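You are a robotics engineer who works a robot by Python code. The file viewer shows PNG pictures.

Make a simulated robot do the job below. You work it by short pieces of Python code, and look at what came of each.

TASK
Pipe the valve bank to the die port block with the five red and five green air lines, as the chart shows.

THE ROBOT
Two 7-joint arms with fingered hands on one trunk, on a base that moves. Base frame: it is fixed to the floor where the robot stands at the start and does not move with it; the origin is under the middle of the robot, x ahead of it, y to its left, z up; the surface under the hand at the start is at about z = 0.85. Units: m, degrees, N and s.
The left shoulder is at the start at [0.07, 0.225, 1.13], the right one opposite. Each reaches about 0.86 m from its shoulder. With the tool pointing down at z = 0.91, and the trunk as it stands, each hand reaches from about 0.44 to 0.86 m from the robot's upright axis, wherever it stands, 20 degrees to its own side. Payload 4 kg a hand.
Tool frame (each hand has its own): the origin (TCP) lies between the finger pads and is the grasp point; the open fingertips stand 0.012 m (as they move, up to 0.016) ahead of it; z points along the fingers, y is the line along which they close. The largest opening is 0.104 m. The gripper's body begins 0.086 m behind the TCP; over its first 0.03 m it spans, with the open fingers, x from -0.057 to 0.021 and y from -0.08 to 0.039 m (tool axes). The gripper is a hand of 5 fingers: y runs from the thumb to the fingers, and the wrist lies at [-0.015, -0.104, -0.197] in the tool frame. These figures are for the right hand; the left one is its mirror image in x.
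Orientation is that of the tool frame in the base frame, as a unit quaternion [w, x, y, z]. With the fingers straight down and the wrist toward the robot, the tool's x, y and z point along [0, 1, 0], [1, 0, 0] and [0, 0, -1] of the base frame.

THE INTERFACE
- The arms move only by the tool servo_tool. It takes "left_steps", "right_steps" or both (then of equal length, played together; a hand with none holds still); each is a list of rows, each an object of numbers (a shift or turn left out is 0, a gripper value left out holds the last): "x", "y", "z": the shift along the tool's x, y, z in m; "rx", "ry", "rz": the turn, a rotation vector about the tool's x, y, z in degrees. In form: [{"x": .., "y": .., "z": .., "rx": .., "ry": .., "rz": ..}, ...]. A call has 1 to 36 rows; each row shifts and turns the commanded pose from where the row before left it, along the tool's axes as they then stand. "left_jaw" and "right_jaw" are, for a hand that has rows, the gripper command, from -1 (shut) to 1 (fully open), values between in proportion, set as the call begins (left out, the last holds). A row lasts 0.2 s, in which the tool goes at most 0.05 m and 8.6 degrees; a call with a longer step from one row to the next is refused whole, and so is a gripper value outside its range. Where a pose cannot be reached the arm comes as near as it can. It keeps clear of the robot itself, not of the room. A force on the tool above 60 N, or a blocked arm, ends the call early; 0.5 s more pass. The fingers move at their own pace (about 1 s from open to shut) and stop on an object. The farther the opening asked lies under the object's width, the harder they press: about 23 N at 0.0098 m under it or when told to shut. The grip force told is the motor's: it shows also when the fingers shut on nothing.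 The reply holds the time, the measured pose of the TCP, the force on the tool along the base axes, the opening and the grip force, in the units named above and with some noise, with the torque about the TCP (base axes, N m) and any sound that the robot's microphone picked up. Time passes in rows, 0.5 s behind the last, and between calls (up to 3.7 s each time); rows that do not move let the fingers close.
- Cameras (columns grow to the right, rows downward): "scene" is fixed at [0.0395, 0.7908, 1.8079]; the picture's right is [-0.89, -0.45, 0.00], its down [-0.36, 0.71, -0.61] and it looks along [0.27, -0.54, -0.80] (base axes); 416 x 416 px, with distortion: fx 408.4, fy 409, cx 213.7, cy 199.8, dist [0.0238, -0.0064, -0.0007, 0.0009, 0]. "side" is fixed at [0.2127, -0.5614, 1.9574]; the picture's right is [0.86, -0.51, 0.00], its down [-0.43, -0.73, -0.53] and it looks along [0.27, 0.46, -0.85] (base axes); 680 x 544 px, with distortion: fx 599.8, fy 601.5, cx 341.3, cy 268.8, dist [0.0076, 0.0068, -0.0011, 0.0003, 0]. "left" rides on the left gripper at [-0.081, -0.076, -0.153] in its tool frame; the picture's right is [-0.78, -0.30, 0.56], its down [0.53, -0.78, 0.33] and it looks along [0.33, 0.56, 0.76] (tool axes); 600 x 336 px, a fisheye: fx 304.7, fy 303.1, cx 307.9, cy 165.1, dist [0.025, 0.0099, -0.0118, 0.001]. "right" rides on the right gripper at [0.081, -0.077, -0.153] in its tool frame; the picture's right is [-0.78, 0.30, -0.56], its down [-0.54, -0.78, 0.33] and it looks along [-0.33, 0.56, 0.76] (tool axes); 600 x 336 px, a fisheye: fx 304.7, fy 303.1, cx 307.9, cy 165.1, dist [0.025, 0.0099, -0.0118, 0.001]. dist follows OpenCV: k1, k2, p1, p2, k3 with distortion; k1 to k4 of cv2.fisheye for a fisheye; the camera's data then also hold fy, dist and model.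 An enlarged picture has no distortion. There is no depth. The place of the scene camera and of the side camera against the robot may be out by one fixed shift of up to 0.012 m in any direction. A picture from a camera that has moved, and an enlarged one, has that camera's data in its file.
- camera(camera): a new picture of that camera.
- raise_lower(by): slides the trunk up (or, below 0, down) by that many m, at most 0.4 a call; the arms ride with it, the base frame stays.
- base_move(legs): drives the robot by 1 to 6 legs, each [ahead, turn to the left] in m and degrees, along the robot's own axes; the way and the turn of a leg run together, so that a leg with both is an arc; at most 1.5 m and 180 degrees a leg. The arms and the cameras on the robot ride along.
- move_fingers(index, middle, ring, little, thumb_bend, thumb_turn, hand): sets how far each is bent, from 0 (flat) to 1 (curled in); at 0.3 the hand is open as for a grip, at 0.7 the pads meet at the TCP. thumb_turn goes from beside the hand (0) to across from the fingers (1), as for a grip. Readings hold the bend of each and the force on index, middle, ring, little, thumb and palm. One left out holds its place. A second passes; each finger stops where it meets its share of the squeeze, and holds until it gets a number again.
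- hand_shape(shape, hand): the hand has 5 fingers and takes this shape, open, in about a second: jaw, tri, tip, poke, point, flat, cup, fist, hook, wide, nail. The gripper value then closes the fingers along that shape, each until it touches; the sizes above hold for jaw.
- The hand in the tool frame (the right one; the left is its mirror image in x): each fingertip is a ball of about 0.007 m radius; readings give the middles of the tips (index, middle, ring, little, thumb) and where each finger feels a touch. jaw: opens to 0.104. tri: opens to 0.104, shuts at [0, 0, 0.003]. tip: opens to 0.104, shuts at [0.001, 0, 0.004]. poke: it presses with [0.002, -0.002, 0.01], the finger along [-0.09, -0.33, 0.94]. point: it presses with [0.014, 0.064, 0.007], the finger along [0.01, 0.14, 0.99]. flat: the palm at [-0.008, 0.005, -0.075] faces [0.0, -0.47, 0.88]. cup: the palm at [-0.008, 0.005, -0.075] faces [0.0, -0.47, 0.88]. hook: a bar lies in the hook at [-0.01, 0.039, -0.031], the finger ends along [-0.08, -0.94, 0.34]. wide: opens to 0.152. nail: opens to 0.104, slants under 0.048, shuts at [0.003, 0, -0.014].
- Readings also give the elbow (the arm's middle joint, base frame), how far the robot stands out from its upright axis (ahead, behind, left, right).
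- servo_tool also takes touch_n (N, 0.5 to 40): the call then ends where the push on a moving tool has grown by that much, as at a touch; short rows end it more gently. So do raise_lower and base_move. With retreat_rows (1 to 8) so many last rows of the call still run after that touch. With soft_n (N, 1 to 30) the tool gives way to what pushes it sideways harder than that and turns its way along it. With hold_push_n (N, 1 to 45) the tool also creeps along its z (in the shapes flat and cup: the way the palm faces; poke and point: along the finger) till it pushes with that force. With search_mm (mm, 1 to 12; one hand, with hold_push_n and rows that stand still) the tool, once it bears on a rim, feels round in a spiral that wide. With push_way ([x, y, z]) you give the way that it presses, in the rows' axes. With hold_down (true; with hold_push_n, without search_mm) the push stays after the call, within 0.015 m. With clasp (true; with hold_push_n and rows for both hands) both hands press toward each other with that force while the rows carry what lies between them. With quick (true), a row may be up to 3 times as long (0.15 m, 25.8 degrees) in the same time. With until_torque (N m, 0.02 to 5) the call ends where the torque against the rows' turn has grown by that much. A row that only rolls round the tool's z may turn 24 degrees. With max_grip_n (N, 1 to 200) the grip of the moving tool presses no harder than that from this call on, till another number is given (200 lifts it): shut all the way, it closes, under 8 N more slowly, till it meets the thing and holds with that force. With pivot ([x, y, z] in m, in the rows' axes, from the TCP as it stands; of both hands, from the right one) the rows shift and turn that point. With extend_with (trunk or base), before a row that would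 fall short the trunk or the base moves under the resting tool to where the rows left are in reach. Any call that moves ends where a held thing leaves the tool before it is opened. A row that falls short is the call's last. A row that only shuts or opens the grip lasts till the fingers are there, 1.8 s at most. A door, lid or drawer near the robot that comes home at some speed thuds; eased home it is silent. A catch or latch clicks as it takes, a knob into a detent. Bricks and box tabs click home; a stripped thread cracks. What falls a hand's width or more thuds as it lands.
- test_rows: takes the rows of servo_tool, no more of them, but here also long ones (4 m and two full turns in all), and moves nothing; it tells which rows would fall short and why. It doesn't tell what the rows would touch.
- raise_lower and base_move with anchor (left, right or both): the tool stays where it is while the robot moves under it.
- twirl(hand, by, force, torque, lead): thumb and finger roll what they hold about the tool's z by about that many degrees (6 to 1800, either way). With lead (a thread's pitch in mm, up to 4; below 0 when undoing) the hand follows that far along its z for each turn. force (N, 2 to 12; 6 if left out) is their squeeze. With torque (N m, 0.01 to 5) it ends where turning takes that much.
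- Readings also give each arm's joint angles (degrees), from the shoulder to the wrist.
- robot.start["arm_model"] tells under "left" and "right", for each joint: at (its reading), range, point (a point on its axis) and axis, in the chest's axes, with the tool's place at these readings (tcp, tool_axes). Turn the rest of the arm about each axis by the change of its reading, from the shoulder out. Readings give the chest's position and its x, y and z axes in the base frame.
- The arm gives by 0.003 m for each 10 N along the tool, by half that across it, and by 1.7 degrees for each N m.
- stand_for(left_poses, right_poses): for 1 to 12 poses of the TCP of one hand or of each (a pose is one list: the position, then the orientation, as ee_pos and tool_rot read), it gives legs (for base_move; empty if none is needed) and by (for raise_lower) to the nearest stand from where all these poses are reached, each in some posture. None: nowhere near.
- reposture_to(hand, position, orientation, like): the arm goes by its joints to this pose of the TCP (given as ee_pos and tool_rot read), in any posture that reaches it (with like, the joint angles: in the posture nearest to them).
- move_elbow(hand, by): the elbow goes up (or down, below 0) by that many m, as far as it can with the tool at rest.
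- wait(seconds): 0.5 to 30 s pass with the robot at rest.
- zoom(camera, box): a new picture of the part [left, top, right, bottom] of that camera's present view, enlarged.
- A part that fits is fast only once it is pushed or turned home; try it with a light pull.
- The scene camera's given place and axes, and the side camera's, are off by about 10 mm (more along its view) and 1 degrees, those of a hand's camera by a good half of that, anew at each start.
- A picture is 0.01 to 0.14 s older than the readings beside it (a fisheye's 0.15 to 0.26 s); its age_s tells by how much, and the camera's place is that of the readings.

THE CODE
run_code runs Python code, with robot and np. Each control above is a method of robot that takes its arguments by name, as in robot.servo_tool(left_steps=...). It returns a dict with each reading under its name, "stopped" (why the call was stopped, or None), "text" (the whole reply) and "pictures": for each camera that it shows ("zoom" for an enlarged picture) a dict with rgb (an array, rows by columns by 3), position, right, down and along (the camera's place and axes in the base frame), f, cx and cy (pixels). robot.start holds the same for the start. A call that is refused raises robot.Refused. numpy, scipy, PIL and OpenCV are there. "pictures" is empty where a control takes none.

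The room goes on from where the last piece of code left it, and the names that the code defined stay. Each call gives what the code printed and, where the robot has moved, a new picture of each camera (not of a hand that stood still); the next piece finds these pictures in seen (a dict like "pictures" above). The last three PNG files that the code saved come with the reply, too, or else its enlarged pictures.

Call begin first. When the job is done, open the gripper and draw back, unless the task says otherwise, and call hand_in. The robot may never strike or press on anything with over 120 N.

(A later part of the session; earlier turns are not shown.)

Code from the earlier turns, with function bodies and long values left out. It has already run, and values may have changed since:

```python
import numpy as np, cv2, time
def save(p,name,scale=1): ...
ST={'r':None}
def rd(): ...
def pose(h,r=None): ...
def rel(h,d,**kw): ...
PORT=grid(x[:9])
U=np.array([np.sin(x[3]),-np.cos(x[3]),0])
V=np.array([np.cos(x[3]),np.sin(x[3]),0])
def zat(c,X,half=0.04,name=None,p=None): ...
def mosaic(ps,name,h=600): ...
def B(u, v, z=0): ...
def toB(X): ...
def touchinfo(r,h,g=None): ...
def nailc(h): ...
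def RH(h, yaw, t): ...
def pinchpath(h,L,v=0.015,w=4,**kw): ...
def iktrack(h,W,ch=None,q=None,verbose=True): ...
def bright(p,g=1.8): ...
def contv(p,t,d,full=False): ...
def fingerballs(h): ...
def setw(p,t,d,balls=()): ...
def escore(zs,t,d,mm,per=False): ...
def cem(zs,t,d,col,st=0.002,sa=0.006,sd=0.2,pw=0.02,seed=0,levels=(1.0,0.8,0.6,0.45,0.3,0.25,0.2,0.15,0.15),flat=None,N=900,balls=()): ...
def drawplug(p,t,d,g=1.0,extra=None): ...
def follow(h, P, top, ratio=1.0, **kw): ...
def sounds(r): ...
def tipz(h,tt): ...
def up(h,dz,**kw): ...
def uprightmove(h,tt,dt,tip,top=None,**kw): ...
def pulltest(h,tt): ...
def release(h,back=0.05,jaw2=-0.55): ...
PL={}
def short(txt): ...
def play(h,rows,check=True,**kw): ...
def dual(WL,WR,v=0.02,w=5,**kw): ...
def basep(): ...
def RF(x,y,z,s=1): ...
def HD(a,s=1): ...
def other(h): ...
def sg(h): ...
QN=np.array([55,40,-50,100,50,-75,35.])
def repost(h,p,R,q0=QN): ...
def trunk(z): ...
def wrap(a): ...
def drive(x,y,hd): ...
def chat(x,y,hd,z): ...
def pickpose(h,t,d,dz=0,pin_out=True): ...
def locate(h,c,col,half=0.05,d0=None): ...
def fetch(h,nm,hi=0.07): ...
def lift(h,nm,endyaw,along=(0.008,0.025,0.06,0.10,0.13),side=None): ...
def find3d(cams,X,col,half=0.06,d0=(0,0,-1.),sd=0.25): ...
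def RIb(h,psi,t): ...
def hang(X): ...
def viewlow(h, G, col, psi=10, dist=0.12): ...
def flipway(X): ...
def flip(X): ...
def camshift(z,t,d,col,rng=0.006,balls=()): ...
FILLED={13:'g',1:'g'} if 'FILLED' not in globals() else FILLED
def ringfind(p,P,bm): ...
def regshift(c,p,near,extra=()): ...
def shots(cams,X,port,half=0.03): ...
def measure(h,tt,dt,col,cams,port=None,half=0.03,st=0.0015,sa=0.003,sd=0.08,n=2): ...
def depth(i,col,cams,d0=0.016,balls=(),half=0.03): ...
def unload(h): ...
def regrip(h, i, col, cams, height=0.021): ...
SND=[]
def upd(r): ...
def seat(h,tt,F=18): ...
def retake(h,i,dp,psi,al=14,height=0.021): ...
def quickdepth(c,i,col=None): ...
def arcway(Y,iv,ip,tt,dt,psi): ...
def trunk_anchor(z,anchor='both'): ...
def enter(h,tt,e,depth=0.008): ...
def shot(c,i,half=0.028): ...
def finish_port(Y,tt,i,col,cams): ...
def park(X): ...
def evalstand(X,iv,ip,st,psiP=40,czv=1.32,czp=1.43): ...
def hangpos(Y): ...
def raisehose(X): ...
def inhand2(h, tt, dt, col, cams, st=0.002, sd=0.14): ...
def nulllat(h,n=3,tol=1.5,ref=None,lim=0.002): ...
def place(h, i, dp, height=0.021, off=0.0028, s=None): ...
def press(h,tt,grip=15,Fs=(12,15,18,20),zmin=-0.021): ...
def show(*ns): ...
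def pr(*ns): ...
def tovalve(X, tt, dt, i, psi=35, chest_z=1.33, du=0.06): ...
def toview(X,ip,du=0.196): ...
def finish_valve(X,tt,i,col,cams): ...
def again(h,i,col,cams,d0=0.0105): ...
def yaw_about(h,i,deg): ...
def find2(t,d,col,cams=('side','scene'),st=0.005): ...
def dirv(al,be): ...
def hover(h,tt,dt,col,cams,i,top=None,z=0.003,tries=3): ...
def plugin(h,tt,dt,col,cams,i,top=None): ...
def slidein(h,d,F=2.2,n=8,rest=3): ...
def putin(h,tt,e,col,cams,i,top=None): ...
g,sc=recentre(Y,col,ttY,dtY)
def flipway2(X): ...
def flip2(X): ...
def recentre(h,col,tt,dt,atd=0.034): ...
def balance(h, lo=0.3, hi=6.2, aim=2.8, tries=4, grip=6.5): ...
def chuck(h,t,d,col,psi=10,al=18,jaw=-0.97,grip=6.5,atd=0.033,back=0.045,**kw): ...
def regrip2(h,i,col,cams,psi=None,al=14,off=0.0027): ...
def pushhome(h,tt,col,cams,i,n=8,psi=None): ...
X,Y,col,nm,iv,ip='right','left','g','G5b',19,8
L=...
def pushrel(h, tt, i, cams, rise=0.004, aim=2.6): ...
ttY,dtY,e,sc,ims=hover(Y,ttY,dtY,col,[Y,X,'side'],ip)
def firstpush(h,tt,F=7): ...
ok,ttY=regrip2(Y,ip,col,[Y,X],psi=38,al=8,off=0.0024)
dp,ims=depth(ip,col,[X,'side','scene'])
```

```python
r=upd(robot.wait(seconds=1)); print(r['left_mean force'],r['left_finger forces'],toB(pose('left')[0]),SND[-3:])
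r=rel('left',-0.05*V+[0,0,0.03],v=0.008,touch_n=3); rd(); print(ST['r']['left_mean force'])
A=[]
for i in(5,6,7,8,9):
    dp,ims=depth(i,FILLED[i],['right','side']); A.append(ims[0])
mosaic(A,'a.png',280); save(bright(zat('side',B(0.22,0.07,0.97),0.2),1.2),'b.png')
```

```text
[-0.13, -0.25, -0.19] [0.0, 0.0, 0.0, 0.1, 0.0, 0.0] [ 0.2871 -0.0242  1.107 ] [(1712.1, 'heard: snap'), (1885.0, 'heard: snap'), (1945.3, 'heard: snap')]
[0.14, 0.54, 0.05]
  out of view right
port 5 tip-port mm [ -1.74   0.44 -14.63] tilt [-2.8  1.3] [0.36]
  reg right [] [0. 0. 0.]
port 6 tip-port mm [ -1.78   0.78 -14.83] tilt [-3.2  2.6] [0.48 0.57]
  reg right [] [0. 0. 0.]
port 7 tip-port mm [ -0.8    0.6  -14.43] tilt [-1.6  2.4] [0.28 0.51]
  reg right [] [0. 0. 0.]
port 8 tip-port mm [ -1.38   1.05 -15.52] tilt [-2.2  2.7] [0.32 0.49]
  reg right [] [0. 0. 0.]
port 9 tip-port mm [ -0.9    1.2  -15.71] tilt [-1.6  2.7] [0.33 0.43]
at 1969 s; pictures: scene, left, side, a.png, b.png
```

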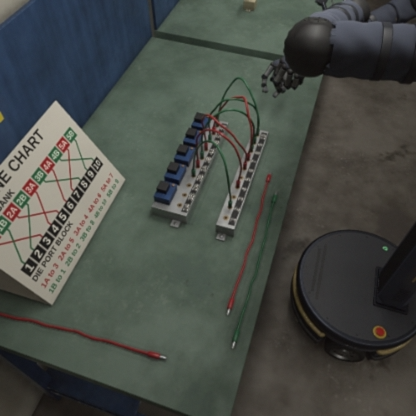

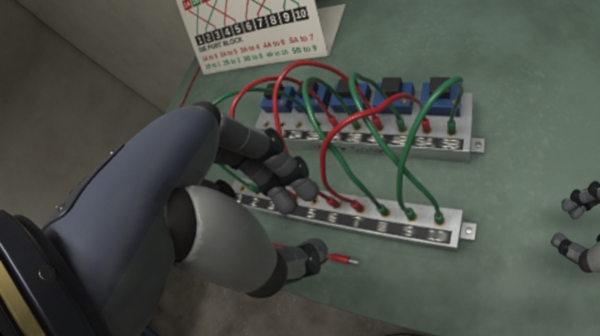

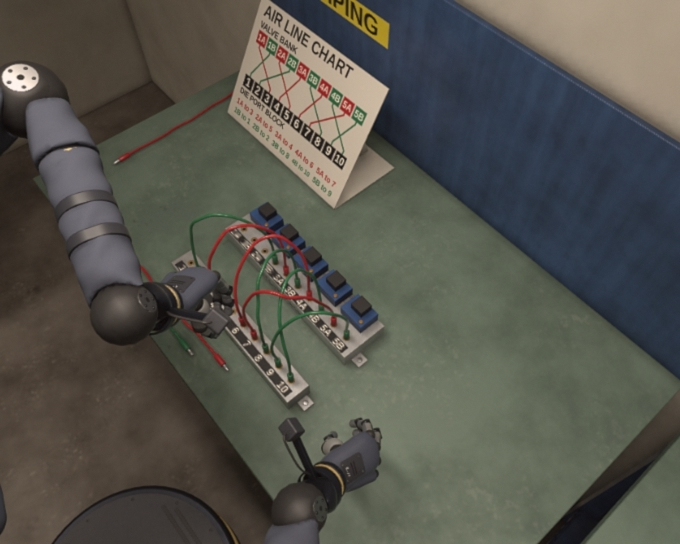

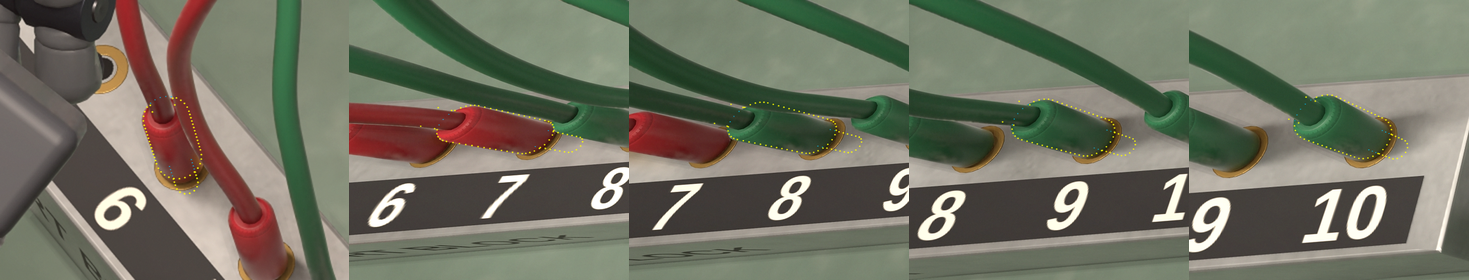

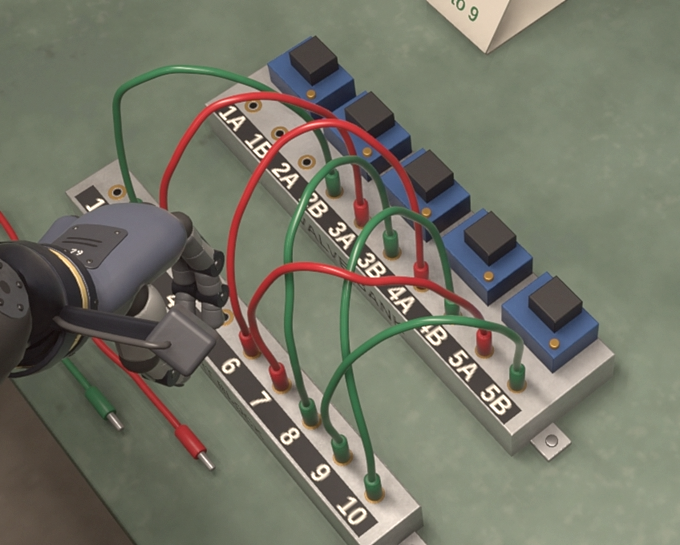

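```python
for nm_,sts in (('R1a',[(-0.36,0.2,10),(-0.38,0.1,10),(-0.33,0.08,10),(-0.4,0.15,0)]),('G1a',[(-0.4,0.2,10),(-0.38,0.12,10),(-0.42,0.18,0)]),('R2a',[(-0.3,0.2,30),(-0.25,0.15,45),(-0.25,0.1,60),(-0.3,0.3,10)])):
    t,d,c_=PL[nm_]
    for st in sts:
        for po in ((True,) if nm_!='R2a' else (True,False)):
            P=pickpose('left',t,d,0,po); o=iktrack('left',[P],chat(*st,1.19),QN,False)[0]; print(nm_,st,po,np.round(o[0]).astype(int),'%.2f'%o[1],np.round(o[2][3],2))
print({k:ST['r'][k] for k in ST['r'] if 'stand' in k or 'out' in k})
print([(j['range']) for j in robot.start['arm_model']['left']['joints']] if 'joints' in robot.start['arm_model']['left'] else robot.start['arm_model']['left'].keys())
z=zat('side',B(-0.39,0.25,0.86),0.35); save(bright(z,1.2),'a.png')
```

```text
R1a (-0.36, 0.2, 10) True [ 46  29 -59 102  22 -82  58] 0.00 [-0.14  0.61  0.99]
R1a (-0.38, 0.1, 10) True [ 46  39 -54  97  31 -72  48] 0.00 [-0.19  0.56  1.01]
R1a (-0.33, 0.08, 10) True [ 40  47 -52 107  31 -72  51] 0.00 [-0.18  0.57  1.02]
R1a (-0.4, 0.15, 0) True [ 42  45 -51 103  28 -75  57] 0.00 [-0.16  0.6   1.02]
G1a (-0.4, 0.2, 10) True [ 44  38 -56 104  27 -76  53] 0.00 [-0.21  0.65  1.  ]
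G1a (-0.38, 0.12, 10) True [ 40  49 -51 105  34 -68  48] 0.00 [-0.24  0.62  1.03]
G1a (-0.42, 0.18, 0) True [ 38  53 -49 107  31 -72  57] 0.00 [-0.21  0.66  1.03]
R2a (-0.3, 0.2, 30) True [ 74 -21 -70   7  27 -86 107] 1.20 [-0.03  0.46  1.11]
R2a (-0.3, 0.2, 30) False [  76   -4  -62    7   96  -78 -102] 3.50 [-0.05  0.55  1.12]
R2a (-0.25, 0.15, 45) True [ 74 -23 -90  20  43 -83 108] 2.64 [-0.05  0.46  1.11]
R2a (-0.25, 0.15, 45) False [  76  -14  -66    7   97  -76 -107] 5.95 [-0.07  0.51  1.12]
R2a (-0.25, 0.1, 60) True [ 73 -23 -90  33  38 -72 107] 8.49 [-0.14  0.44  1.1 ]
R2a (-0.25, 0.1, 60) False [  77  -23  -89   10  117  -65 -110] 11.72 [-0.14  0.45  1.12]
R2a (-0.3, 0.3, 10) True [  64   11  -68   58   32 -115  129] 0.00 [0.02 0.63 1.05]
R2a (-0.3, 0.3, 10) False [ 55  25 -41  56  81 -83 -72] 0.00 [-0.04  0.7   1.03]
{'stands out': [0.565, 0.27, 0.344, 0.533]}
dict_keys(['at', 'range', 'point', 'axis', 'slides', 'tcp', 'tool_axes'])
at 1969 s; pictures: a.png
```

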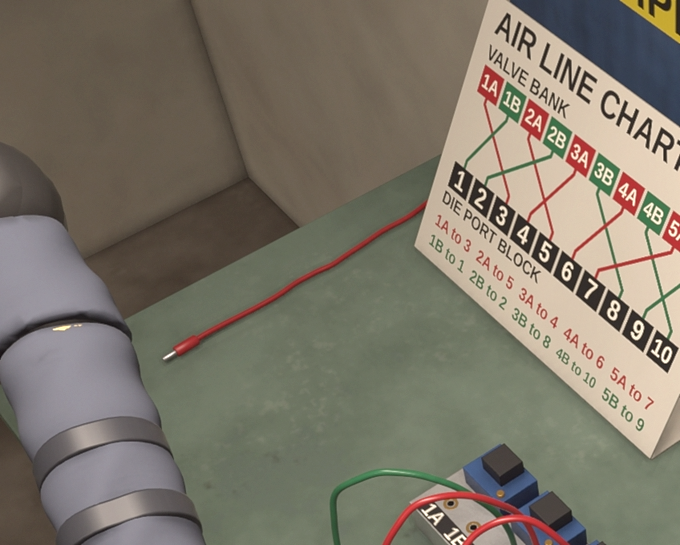

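```python
X,Y,col,nm,iv,ip='left','right','r','R1a',12,4
park(X); drive(-0.32,0.12,10); trunk(1.19)
upd(robot.hand_shape(shape='nail',hand=X)); upd(robot.servo_tool(**{X+'_steps':[{}]*5,X+'_jaw':-0.5}))
show(ST['r'],X); print(toB(pose(X)[0]),toB(pose(Y)[0]))
```

```text
left off target by 4.1 mm 0.5 deg
repost left None [54.0, 63.6, -41.8, 119.3, 59.6, -81.4, 47.2]
park left [54.0, 63.6, -41.8, 119.3, 59.6, -81.4, 47.2]
park right [81.6, 61.4, -51.4, 127.4, 46.5, -77.4, -19.1]
legs [[0.0, -73.336], [-0.348, 0.0], [0.0, 73.236]]
None [-0.3189, 0.1204, 10.5] []
None pos [0.144, 0.489, 1.0176] q [0.034, 0.639, 0.768, -0.028] F [0.1, 0.8, 0.2] w 0.026 gf 0.0 J [53.3, 63.5, -41.7, 119.4, 59.0, -81.0, 47.3] elb [-0.2084, 0.6638, 1.107]
[-0.3155 -0.1011  1.0176] [ 0.2351 -0.0553  1.2269]
at 1996 s; pictures: scene, right, left, side
```

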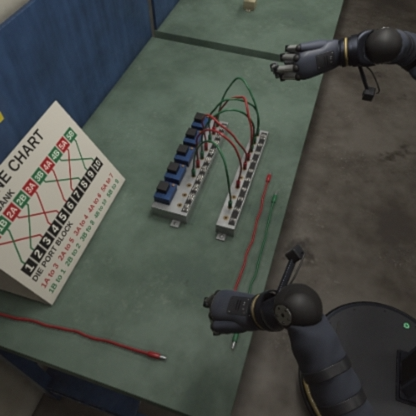

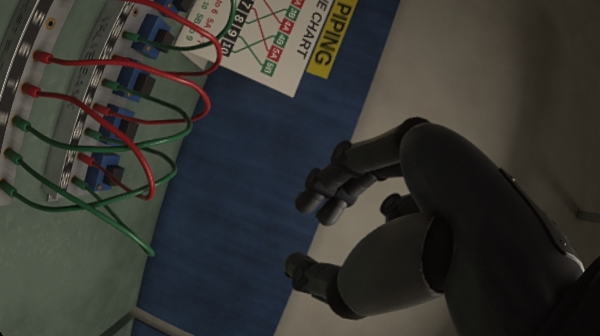

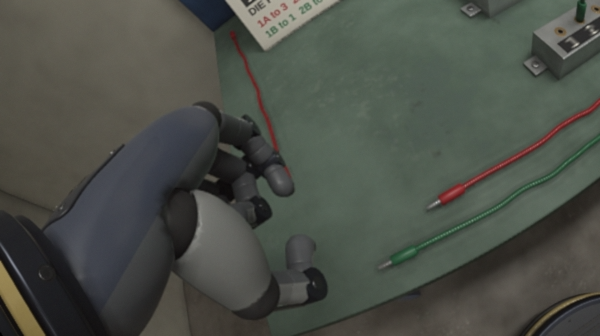

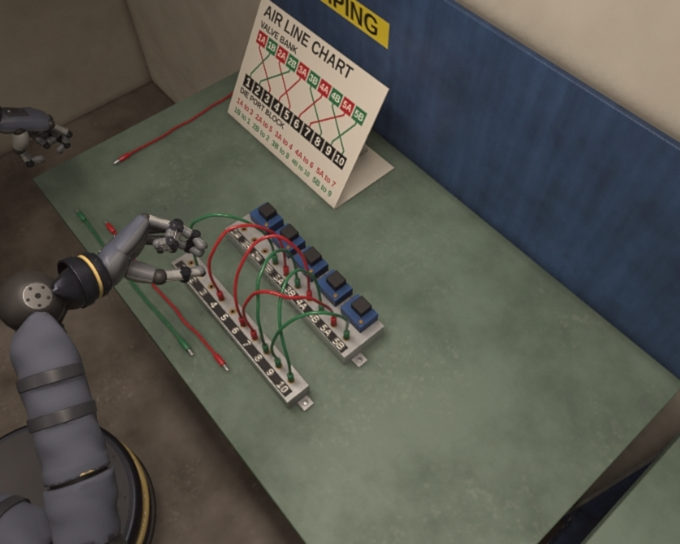

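```python
ok=fetch(X,nm); print(ok); show(ST['r'],X); assert ok
t,d,_=PL[nm]; g=t-0.03*d
L=[(g-al*d+[0,0,hh],RH(X,yw,tl)) for al,hh,tl,yw in zip((0.008,0.03,0.07,0.12,0.17),(0.05,0.10,0.2,0.3,0.42),(15,32,52,68,82),(100,98,88,70,55))]
iktrack(X,[(g_-R_@nailc(X),R_) for g_,R_ in L]);
```

```text
flat plug [-0.25   -0.0798  0.8568] heading 100.4 [0.7]
vs side cam mm [0.8 2.  0. ]
  w 0.026 gf 0.0 
  w 0.004 gf 4.2  idx f=7.3 c=[ -3.8   5.6 -13.1] n=[-0.4 -4.4  0.9]; thb f=7.3 c=[ -2.4 -15.3 -15.2] n=[0.1 5.5 2.2];
False
None pos [0.1812, 0.4007, 0.864] q [0.0, 0.643, 0.766, 0.002] F [0.9, -0.1, 0.0] w 0.004 gf 4.2 J [45.8, 45.2, -58.3, 112.3, 30.5, -77.5, 57.0] elb [-0.1535, 0.6024, 1.0256]
Traceback (most recent call last):
  File "code180", line 1, in <module>
    ok=fetch(X,nm); print(ok); show(ST['r'],X); assert ok
                                                       ^^
AssertionError
at 2007 s; pictures: scene, left, side, pick.png
```

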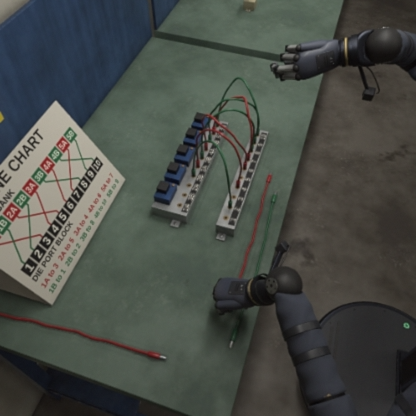

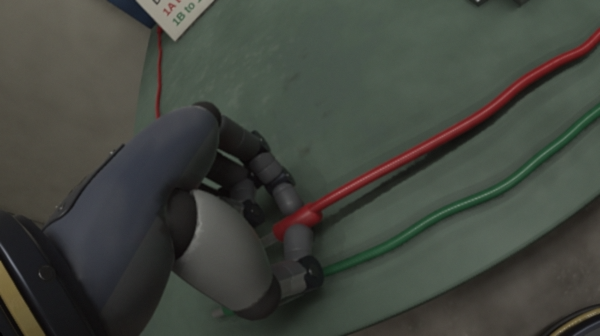

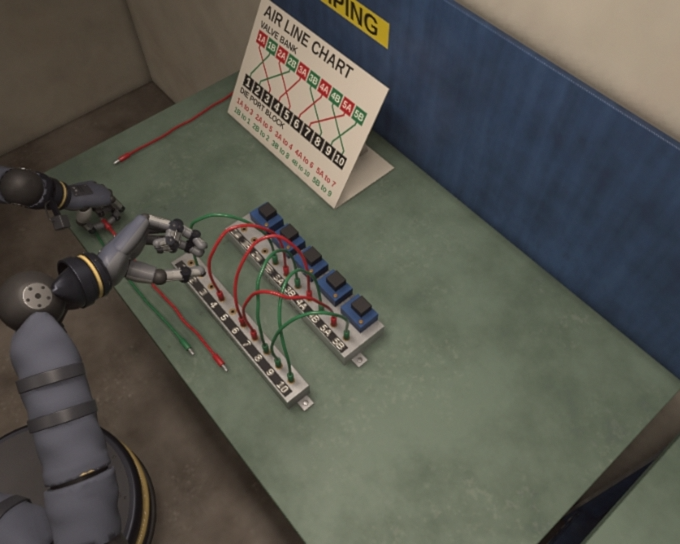

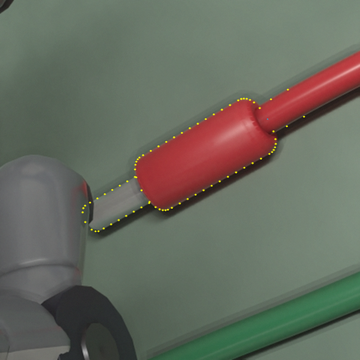

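```python
t,d,_=PL[nm]; g=t-0.03*d
L=[(g-al*d+[0,0,hh],RH(X,yw,tl)) for al,hh,tl,yw in zip((0.008,0.03,0.07,0.12,0.17),(0.05,0.10,0.2,0.3,0.42),(15,32,52,68,82),(100,98,88,70,55))]
o=iktrack(X,[(g_-R_@nailc(X),R_) for g_,R_ in L]); assert max(a[1] for a in o)<0.1
r=pinchpath(X,L); touchinfo(r,X); assert r[X+'_finger forces'][4]>2
```

```text
l [ 54  38 -64 111  25 -94  53] e 0.00 elb [-0.11  0.58  1.04] wr [0.09 0.34 1.09]
   l [  64   28  -72  109   21 -111   47] e 0.00 elb [-0.05  0.54  1.06] wr [0.1  0.27 1.12]
   l [  93   19  -95  107   38 -115   47] e 0.00 elb [0.   0.5  1.21] wr [0.09 0.2  1.18]
   l [ 106   13  -96  110   36 -112   30] e 0.00 elb [0.01 0.47 1.28] wr [0.05 0.16 1.24]
   l [ 119   11  -93  109   35 -102   13] e 0.00 elb [-0.02  0.45  1.35] wr [0.03 0.14 1.32]
  w 0.0039 gf 5.5  idx f=6.9 c=[ -3.8   5.6 -13.1] n=[-0.2 -4.1  1.4]; thb f=7.0 c=[ -2.4 -15.3 -15.2] n=[0.3 5.3 1.8];
at 2015 s; pictures: scene, left, side
```

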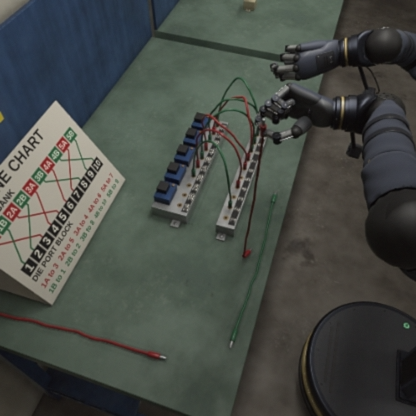

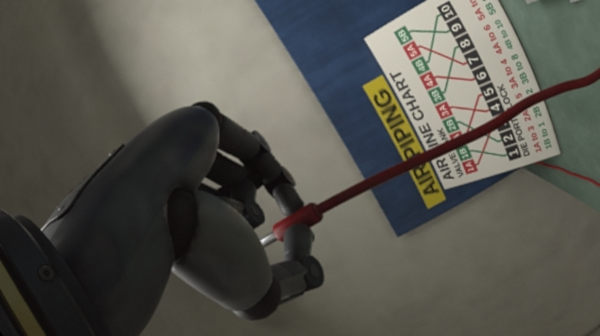

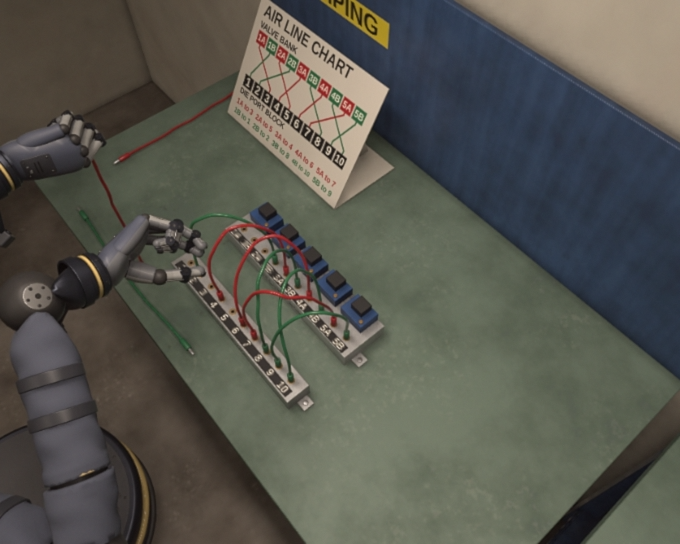

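```python
raisehose(X); drive(-0.2,0.08,10); touchinfo(ST['r'],X)
G=pose(X)[0]+pose(X)[1]@nailc(X)-[0,0,0.42]; print(G,toB(G))
try: t,d,sc,ims=viewlow(Y,G,col)
except Exception as ex: print(ex)
t,d,sc,ims=find2(G-[0,0,0.032],np.array([0,0,-1.]),col,cams=('side','scene',Y),st=0.006); mosaic(ims,'a.png',330); print(t-0.03*d-G)
```

```text
w 0.004 gf 4.9  idx f=7.2 c=[ -3.8   5.6 -13.1] n=[-0.4 -4.4  0.7]; thb f=7.2 c=[ -2.4 -15.3 -15.2] n=[0.6 5.4 2.2];
legs [[0.0, -29.252], [0.126, 0.0], [0.0, 28.752]]
None [-0.2047, 0.0825, 9.5] []
  w 0.0039 gf 4.9  idx f=6.8 c=[ -3.8   5.6 -13.1] n=[ 0. -5.  1.]; thb f=6.8 c=[ -2.4 -15.3 -15.2] n=[0.4 6.  2.5];
[0.3917 0.2355 1.1313] [-0.0243  0.1009  1.1313]
plug [-0.0217  0.0953  1.1239] dir [ 0.0246 -0.0905 -0.9956] score [0.01 0.22] ['side', 'scene']
plug [-0.022   0.1078  1.0971] dir [ 0.0197 -0.0092 -0.9998] score [0.57 0.66 0.54] [np.float64(1.77), np.float64(1.77), np.float64(1.77), np.float64(1.77)]
[ 0.0066 -0.0008 -0.0043]
at 2044 s; pictures: scene, right, left, side, a.png
```

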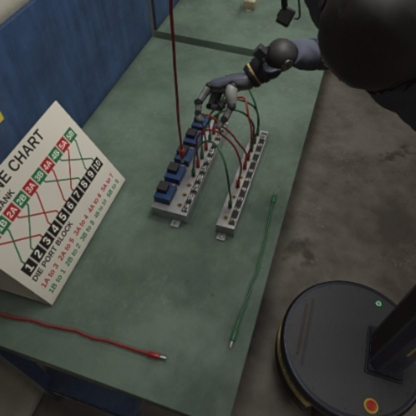

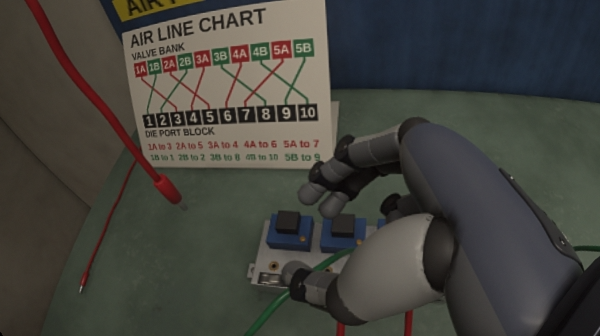

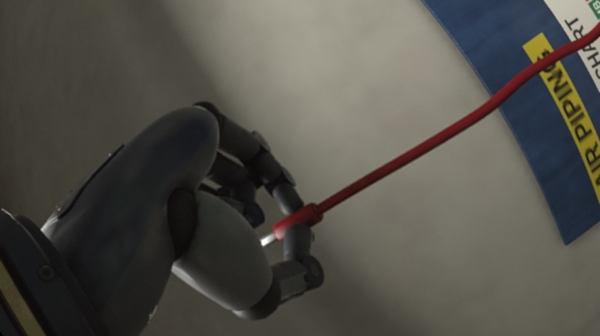

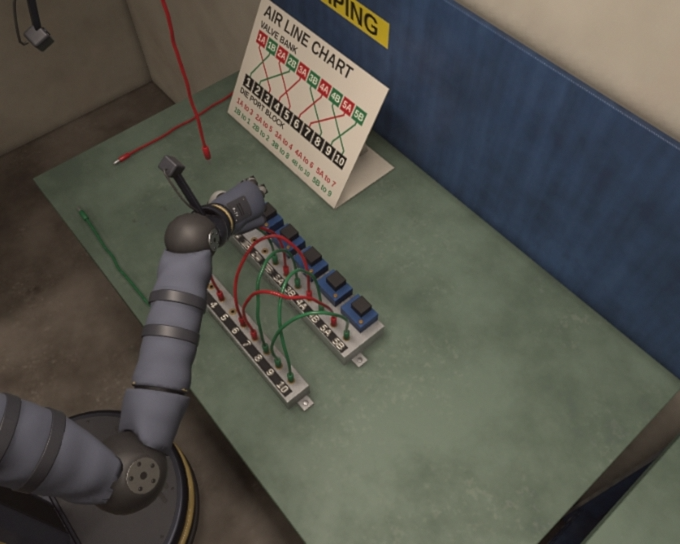

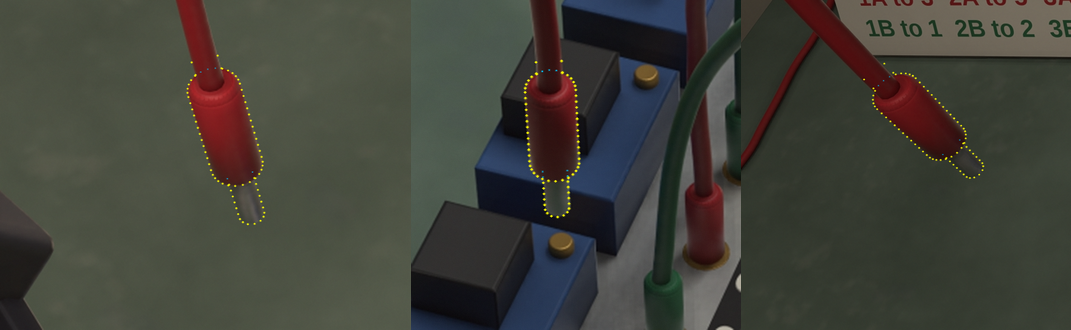

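```python
ttY,dtY=chuck(Y,t,d,col,lo=0.5,hi=4.3,aim=2.3,tries=5)
ttY,dtY,sc,ims=measure(Y,ttY,dtY,col,[Y,'scene'],None,st=0.0025,sd=0.15,n=3); mosaic(ims,'b.png',300)
assert 0.031<ttY[2]<0.041
r=upd(robot.servo_tool(**{Y+'_steps':[{}]*2,Y+'_jaw':-0.97},max_grip_n=7)); touchinfo(r,Y)
flip(X)
try: t,d,sc,ims=viewlow(X,hangpos(Y),col)
except Exception as ex: print(ex)
touchinfo(ST['r'],Y); print(toB(hangpos(Y)))
t,d,sc,ims=find2(t,d,col,cams=('side','scene',X),st=0.007); mosaic(ims,'a.png',300)
```

```text
own-camera shift [-0.5  4.7 -0.1] [0.6] move [-0.2  4.2 -0.3]
  w 0.0035 gf 6.9  idx f=3.4 c=[8.7 7.3 4.8] n=[-3.8 -2.4 -2.5]; mid f=4.8 c=[-8.6  9.6  4.3] n=[ 3.6 -4.7 -0.1]; thb f=6.3 c=[  0.9 -10.3   3. ] n=[ 0.   6.5 -0.2];
  balance 2.3 [3.4, 4.8] 6.3
inhand tip [-4.3 -2.3 34.4] alpha -9.3 beta -4.8 [0.61 0.64]
  w 0.0035 gf 6.8  idx f=3.3 c=[8.7 7.3 4.8] n=[-3. -2. -1.]; mid f=4.8 c=[-8.6  9.6  4.3] n=[ 3.9 -3.9  0.7]; thb f=6.4 c=[  0.9 -10.3   3. ] n=[ 0.1  6.  -0.3];
  w 0.0034 gf 7.1  idx f=4.8 c=[8.7 7.3 4.8] n=[-3.6 -2.1 -3. ]; mid f=6.4 c=[-10.    8.4   3.5] n=[ 3.9 -3.5  0. ]; thb f=6.7 c=[ 1.  -8.3  2.8] n=[-0.9  4.  -0.5];
  w 0.0037 gf 4.8  idx f=6.9 c=[ -3.8   5.6 -13.1] n=[ 0.2 -4.4  1.7]; thb f=7.2 c=[ -2.4 -15.3 -15.2] n=[0.  5.5 3.6];
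  w 0.0021 gf 6.8  idx f=5.0 c=[9.  6.4 4.4] n=[-3.1 -1.3 -2.2]; mid f=7.9 c=[-9.1  8.4  3.7] n=[ 4.3 -2.6  1.5]; thb f=6.9 c=[ 1.  -8.3  2.8] n=[-0.9  4.8  0.7];
  w 0.003 gf 4.9  idx f=7.9 c=[ -3.9   6.  -11.8] n=[ 0.4 -5.3  0.5]; thb f=8.7 c=[ -2.4 -15.3 -15.2] n=[0.6 5.1 4.6];
  w 0.002 gf 6.9  idx f=4.6 c=[9.  6.4 4.4] n=[-2.8 -1.5 -2.5]; mid f=6.1 c=[-7.7  8.6  3.8] n=[ 2.9 -4.3  0.5]; thb f=6.6 c=[ 1.3 -8.6  2.7] n=[-1.1  4.5  0.2];
plug [0.0339 0.0732 1.1208] dir [-0.0348  0.0276 -0.999 ] score [0.51 0.54 0.5 ] ['left', 'side', 'scene']
  w 0.0011 gf 7.2  idx f=4.7 c=[9.  6.4 4.4] n=[-2.6 -0.8 -3.2]; mid f=5.9 c=[-8.7  8.5  4.3] n=[ 2.9 -2.7  0.2]; thb f=6.2 c=[ 0.1 -9.2  2.9] n=[-0.3  5.8 -0.7];
[0.0431 0.0706 1.1496]
plug [0.0341 0.0731 1.121 ] dir [-0.04    0.0139 -0.9991] score [0.49 0.48 0.55] [np.float64(1.52), np.float64(1.52), np.float64(1.52), np.float64(1.51)]
at 2074 s; pictures: scene, right, left, side, chuck.png, b.png, a.png
```

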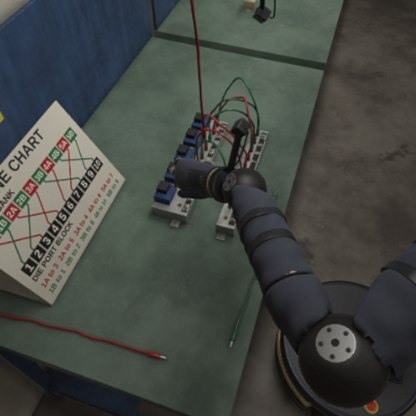

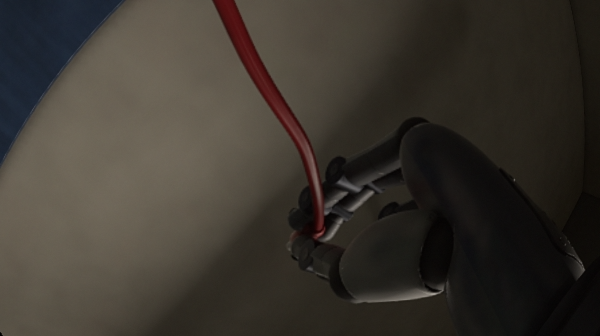

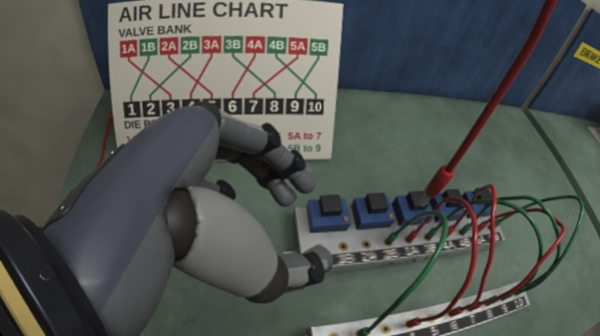

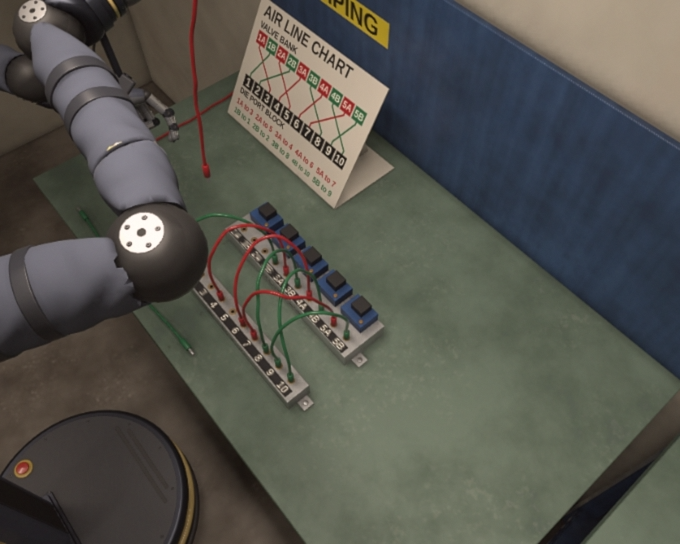

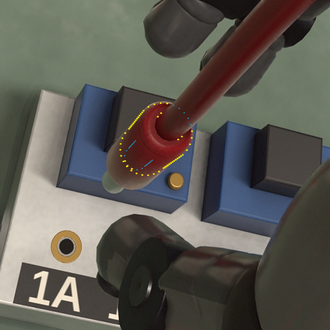

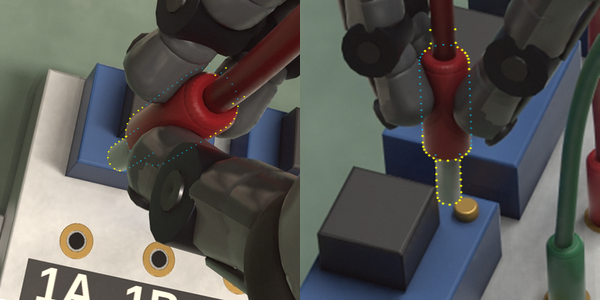

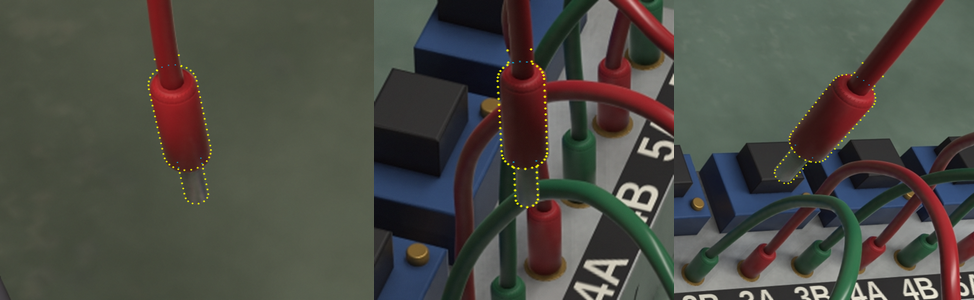

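```python
ttX,dtX=chuck(X,t,d,col,lo=-2.5,hi=4.2,aim=1.0)
ttX,dtX,sc,ims=inhand2(X,ttX,dtX,col,[X,'side']); mosaic(ims,'b.png',300)
tovalve(X,ttX,dtX,iv,psi=36,chest_z=1.32,du=0.13)
ttX,dtX,sc,ims=measure(X,ttX,dtX,col,[X,'side'],PORT[iv],st=.002,n=3); mosaic(ims+[shot('scene',iv,0.04)],'a.png',380)
```

```text
own-camera shift [-1.5  1.8  0.1] [0.62] move [-1.8  1.6 -0.7]
  w 0.0032 gf 6.6  idx f=3.7 c=[-8.8  5.7  4.5] n=[ 4.2 -1.7 -1.7]; mid f=3.5 c=[9.1 8.3 4.1] n=[-4.7 -3.8  1.8]; thb f=5.9 c=[  0.1 -10.6   2.7] n=[ 0.9  6.2 -0.4];
  balance 2.6 [3.7, 3.5] 5.9
  reg left [10, 11, 12] [ 0.  -1.2 -0. ]
inhand tip [ 8.8 -0.8 36.2] alpha 14.4 beta -2.6 [0.6  0.47]
  w 0.0029 gf 6.0  idx f=4.5 c=[-9.2  6.5  4. ] n=[ 4.4 -2.9 -0.5]; mid f=4.8 c=[7.7 8.4 4. ] n=[-2.2 -4.1  2. ]; thb f=6.1 c=[  0.1 -10.6   2.7] n=[-0.4  5.9 -0.2];
  w 0.0012 gf 7.1  idx f=6.3 c=[9.  6.4 4.4] n=[-2.1 -0.8 -0.6]; mid f=6.5 c=[-8.8  7.1  4.7] n=[ 3.9 -1.9 -0.4]; thb f=5.6 c=[ 0.5 -8.2  3.3] n=[ 0.2  6.2 -0.3];
None pos [0.441, 0.1422, 0.9528] q [0.12, 0.382, 0.916, -0.029] F [0.4, 0.1, -0.2] w 0.0029 gf 6.0 J [70.9, 0.5, -95.6, 64.9, 32.4, -77.2, 116.8] elb [0.1375, 0.3519, 1.2133]
  reg left [12] [-0.8 -1.  -0.5]
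inhand tip [ 6.5 -1.5 38.1] alpha 10.1 beta -2.7 [0.16 0.44]
  tip-port u,v,z mm [ 2.28  0.59 23.93] tilt u,v deg [3.5 1.8]
at 2099 s; pictures: scene, right, left, side, chuck.png, b.png, a.png
```

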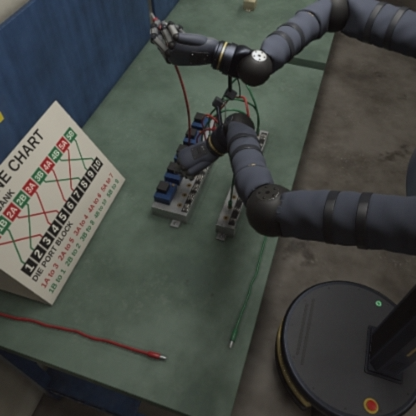

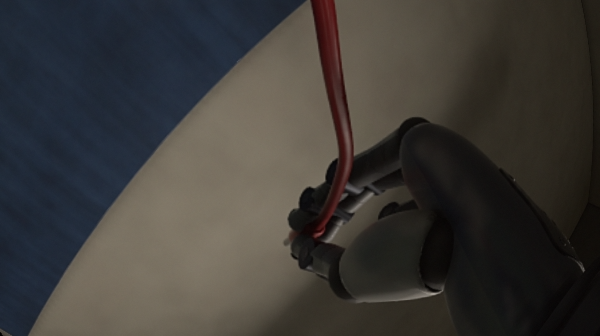

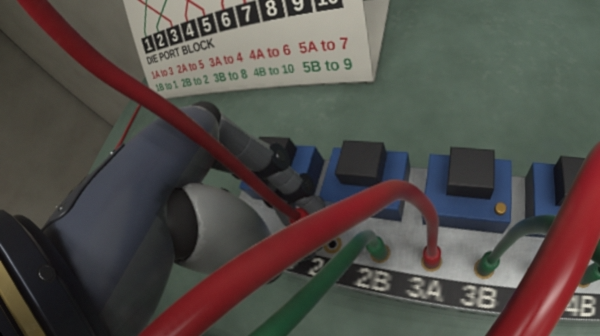

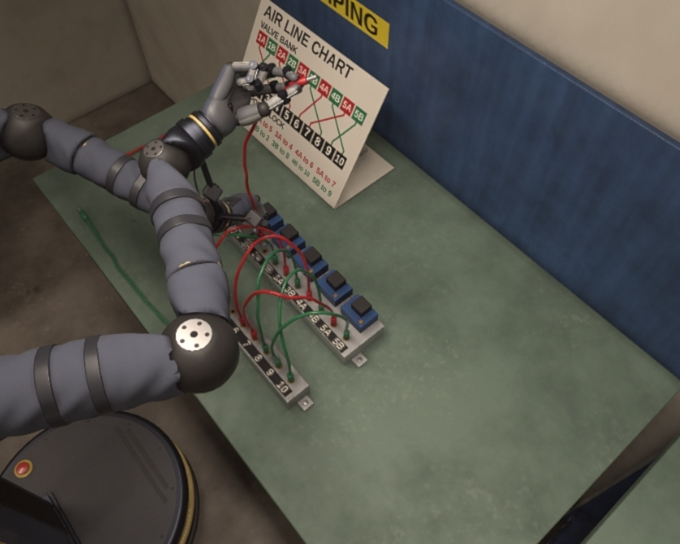

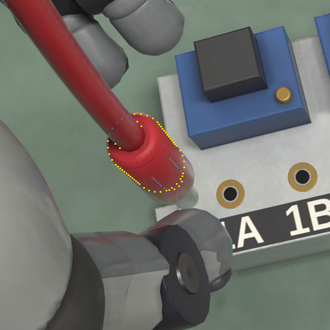

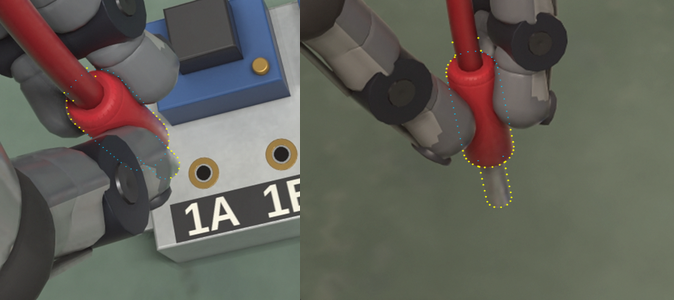

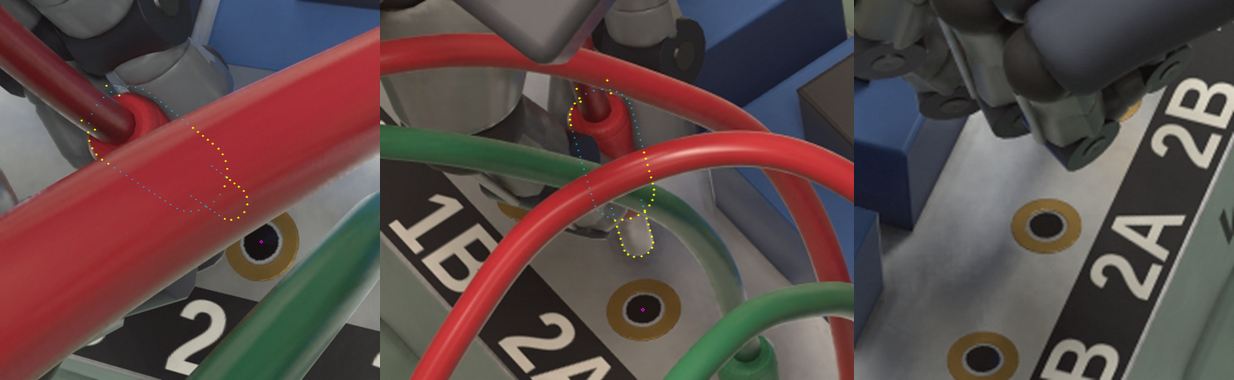

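```python
ttX=np.array([8.0,-1.0,36.6])/1000; dtX=dirv(13.5,-2.6)
ttX,dtX,e,sc,ims=hover(X,ttX,dtX,col,[X,'side','scene'],iv,top=np.zeros(3),z=0.005,tries=1); mosaic(ims,'a.png',400); touchinfo(ST['r'],X); show(ST['r'],X)
```

```text
reg left [] [0. 0. 0.]
inhand tip [ 6.7 -1.5 35.9] alpha 13.1 beta -3.2 [0.29 0.43 0.23]
  tip-port u,v,z mm [ 1.46 -0.05  6.06] tilt u,v deg [ 0.8 -0.2]
  w 0.0046 gf 6.7  idx f=3.6 c=[-9.2  6.5  4. ] n=[ 5.  -2.9 -1.2]; mid f=4.1 c=[9.4 9.  3.1] n=[-4.1 -4.   0.8]; thb f=5.6 c=[  0.2 -10.9   3.8] n=[-0.3  6.2 -0.3];
None pos [0.4408, 0.1421, 0.9328] q [0.118, 0.381, 0.917, -0.024] F [0.3, -0.3, 0.9] w 0.0046 gf 6.7 J [69.6, -0.8, -97.8, 61.9, 31.6, -75.1, 117.9] elb [0.136, 0.3436, 1.2029]
at 2101 s; pictures: scene, right, left, side, a.png
```

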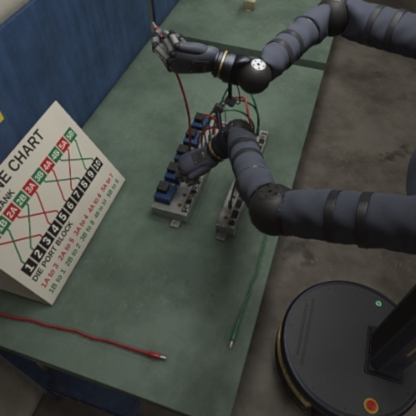

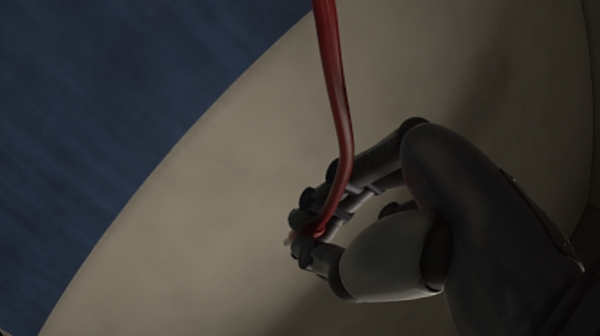

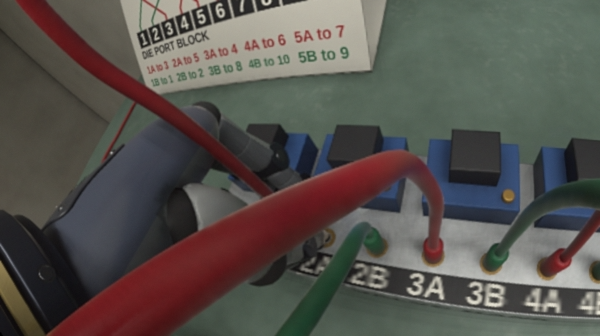

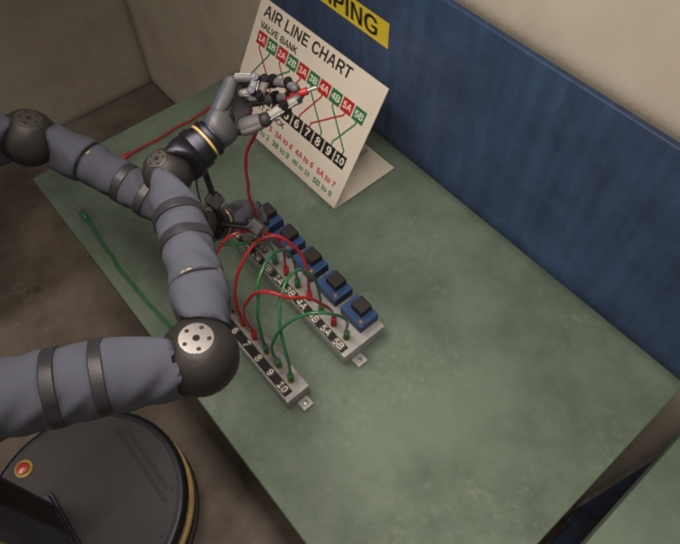

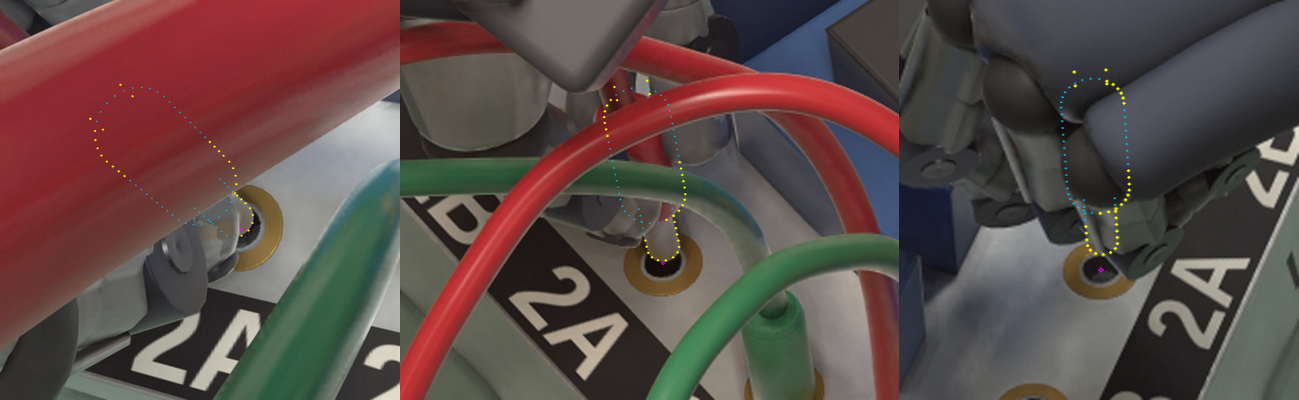

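```python
e=0.0008*U+0.0001*V+[0,0,0.0055]
ok=enter(X,ttX,e); rd(); print(ok,ST['r'][X+'_mean force'])
mosaic([shot(c,iv,0.016) for c in(X,'side','scene')],'a.png',400)
```

```text
STOP: stopped in row 11 (left hand): the force on the tool changed by as much as was asked; the commanded pose now l
enter: tip z -1.2 [-0.2, -0.1, 0.7]
  w 0.0038 gf 5.7  idx f=3.4 c=[-9.2  6.5  4. ] n=[ 4.7 -2.5 -0.9]; mid f=3.8 c=[9.4 9.  3.1] n=[-4.8 -5.1  1. ]; thb f=5.5 c=[  0.2 -10.9   3.8] n=[ 0.5  5.2 -0.9];
False [-0.34, 0.26, 1.44]
at 2104 s; pictures: scene, left, side, a.png
```

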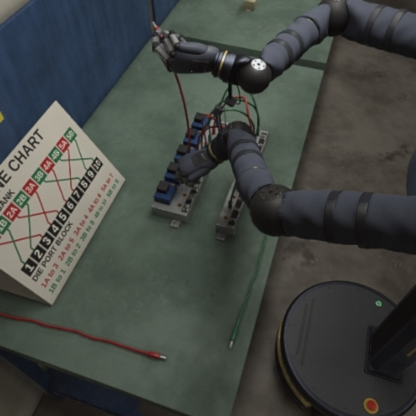

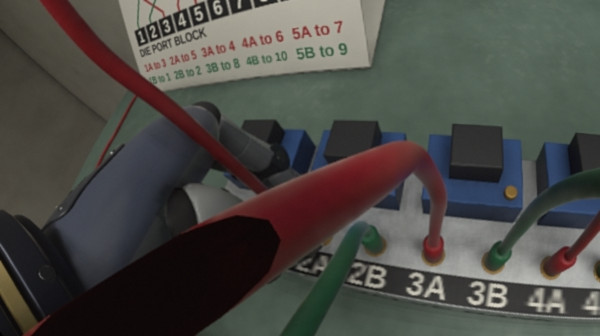

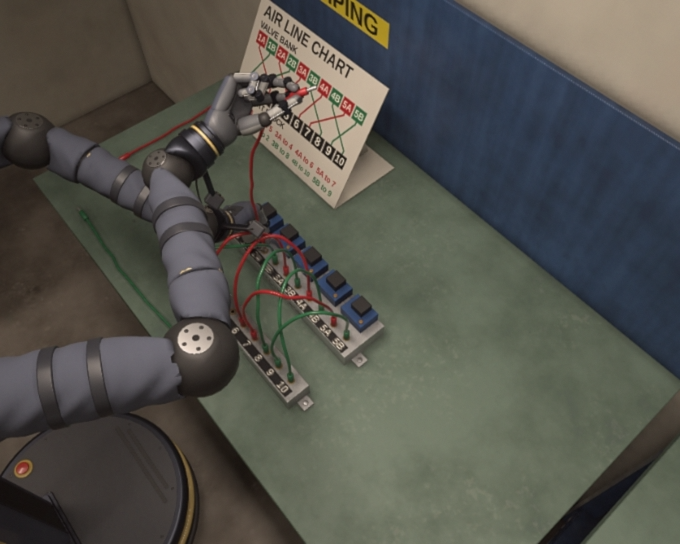

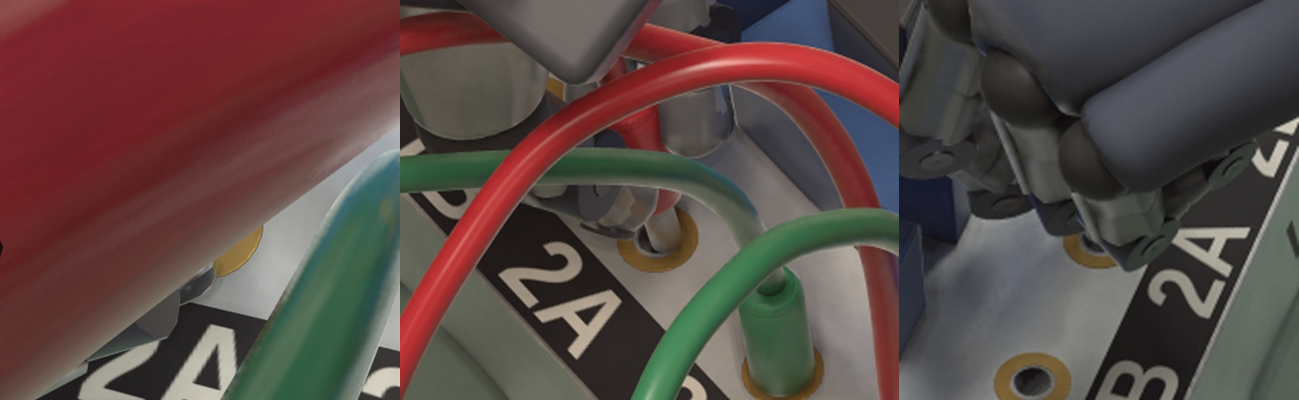

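```python
slidein(X,-0.0013*U-0.0009*V,F=2.4); print(tipz(X,ttX)); touchinfo(ST['r'],X); rd()
mosaic([shot('side',iv,0.014)],'a.png',400)
```

```text
moved [-1.8 -1.  -0.1] [-0.6, 0.1, 2.8] None
-0.0012417762610656968
  w 0.0036 gf 6.8  idx f=5.0 c=[-7.9  5.6  3.7] n=[ 4.2 -2.4 -1.1]; mid f=4.7 c=[9.4 9.  3.1] n=[-4.6 -3.4  0.8]; thb f=6.4 c=[  0.2 -10.9   3.8] n=[ 0.3  4.9 -0.9];
at 2107 s; pictures: scene, side, a.png
```

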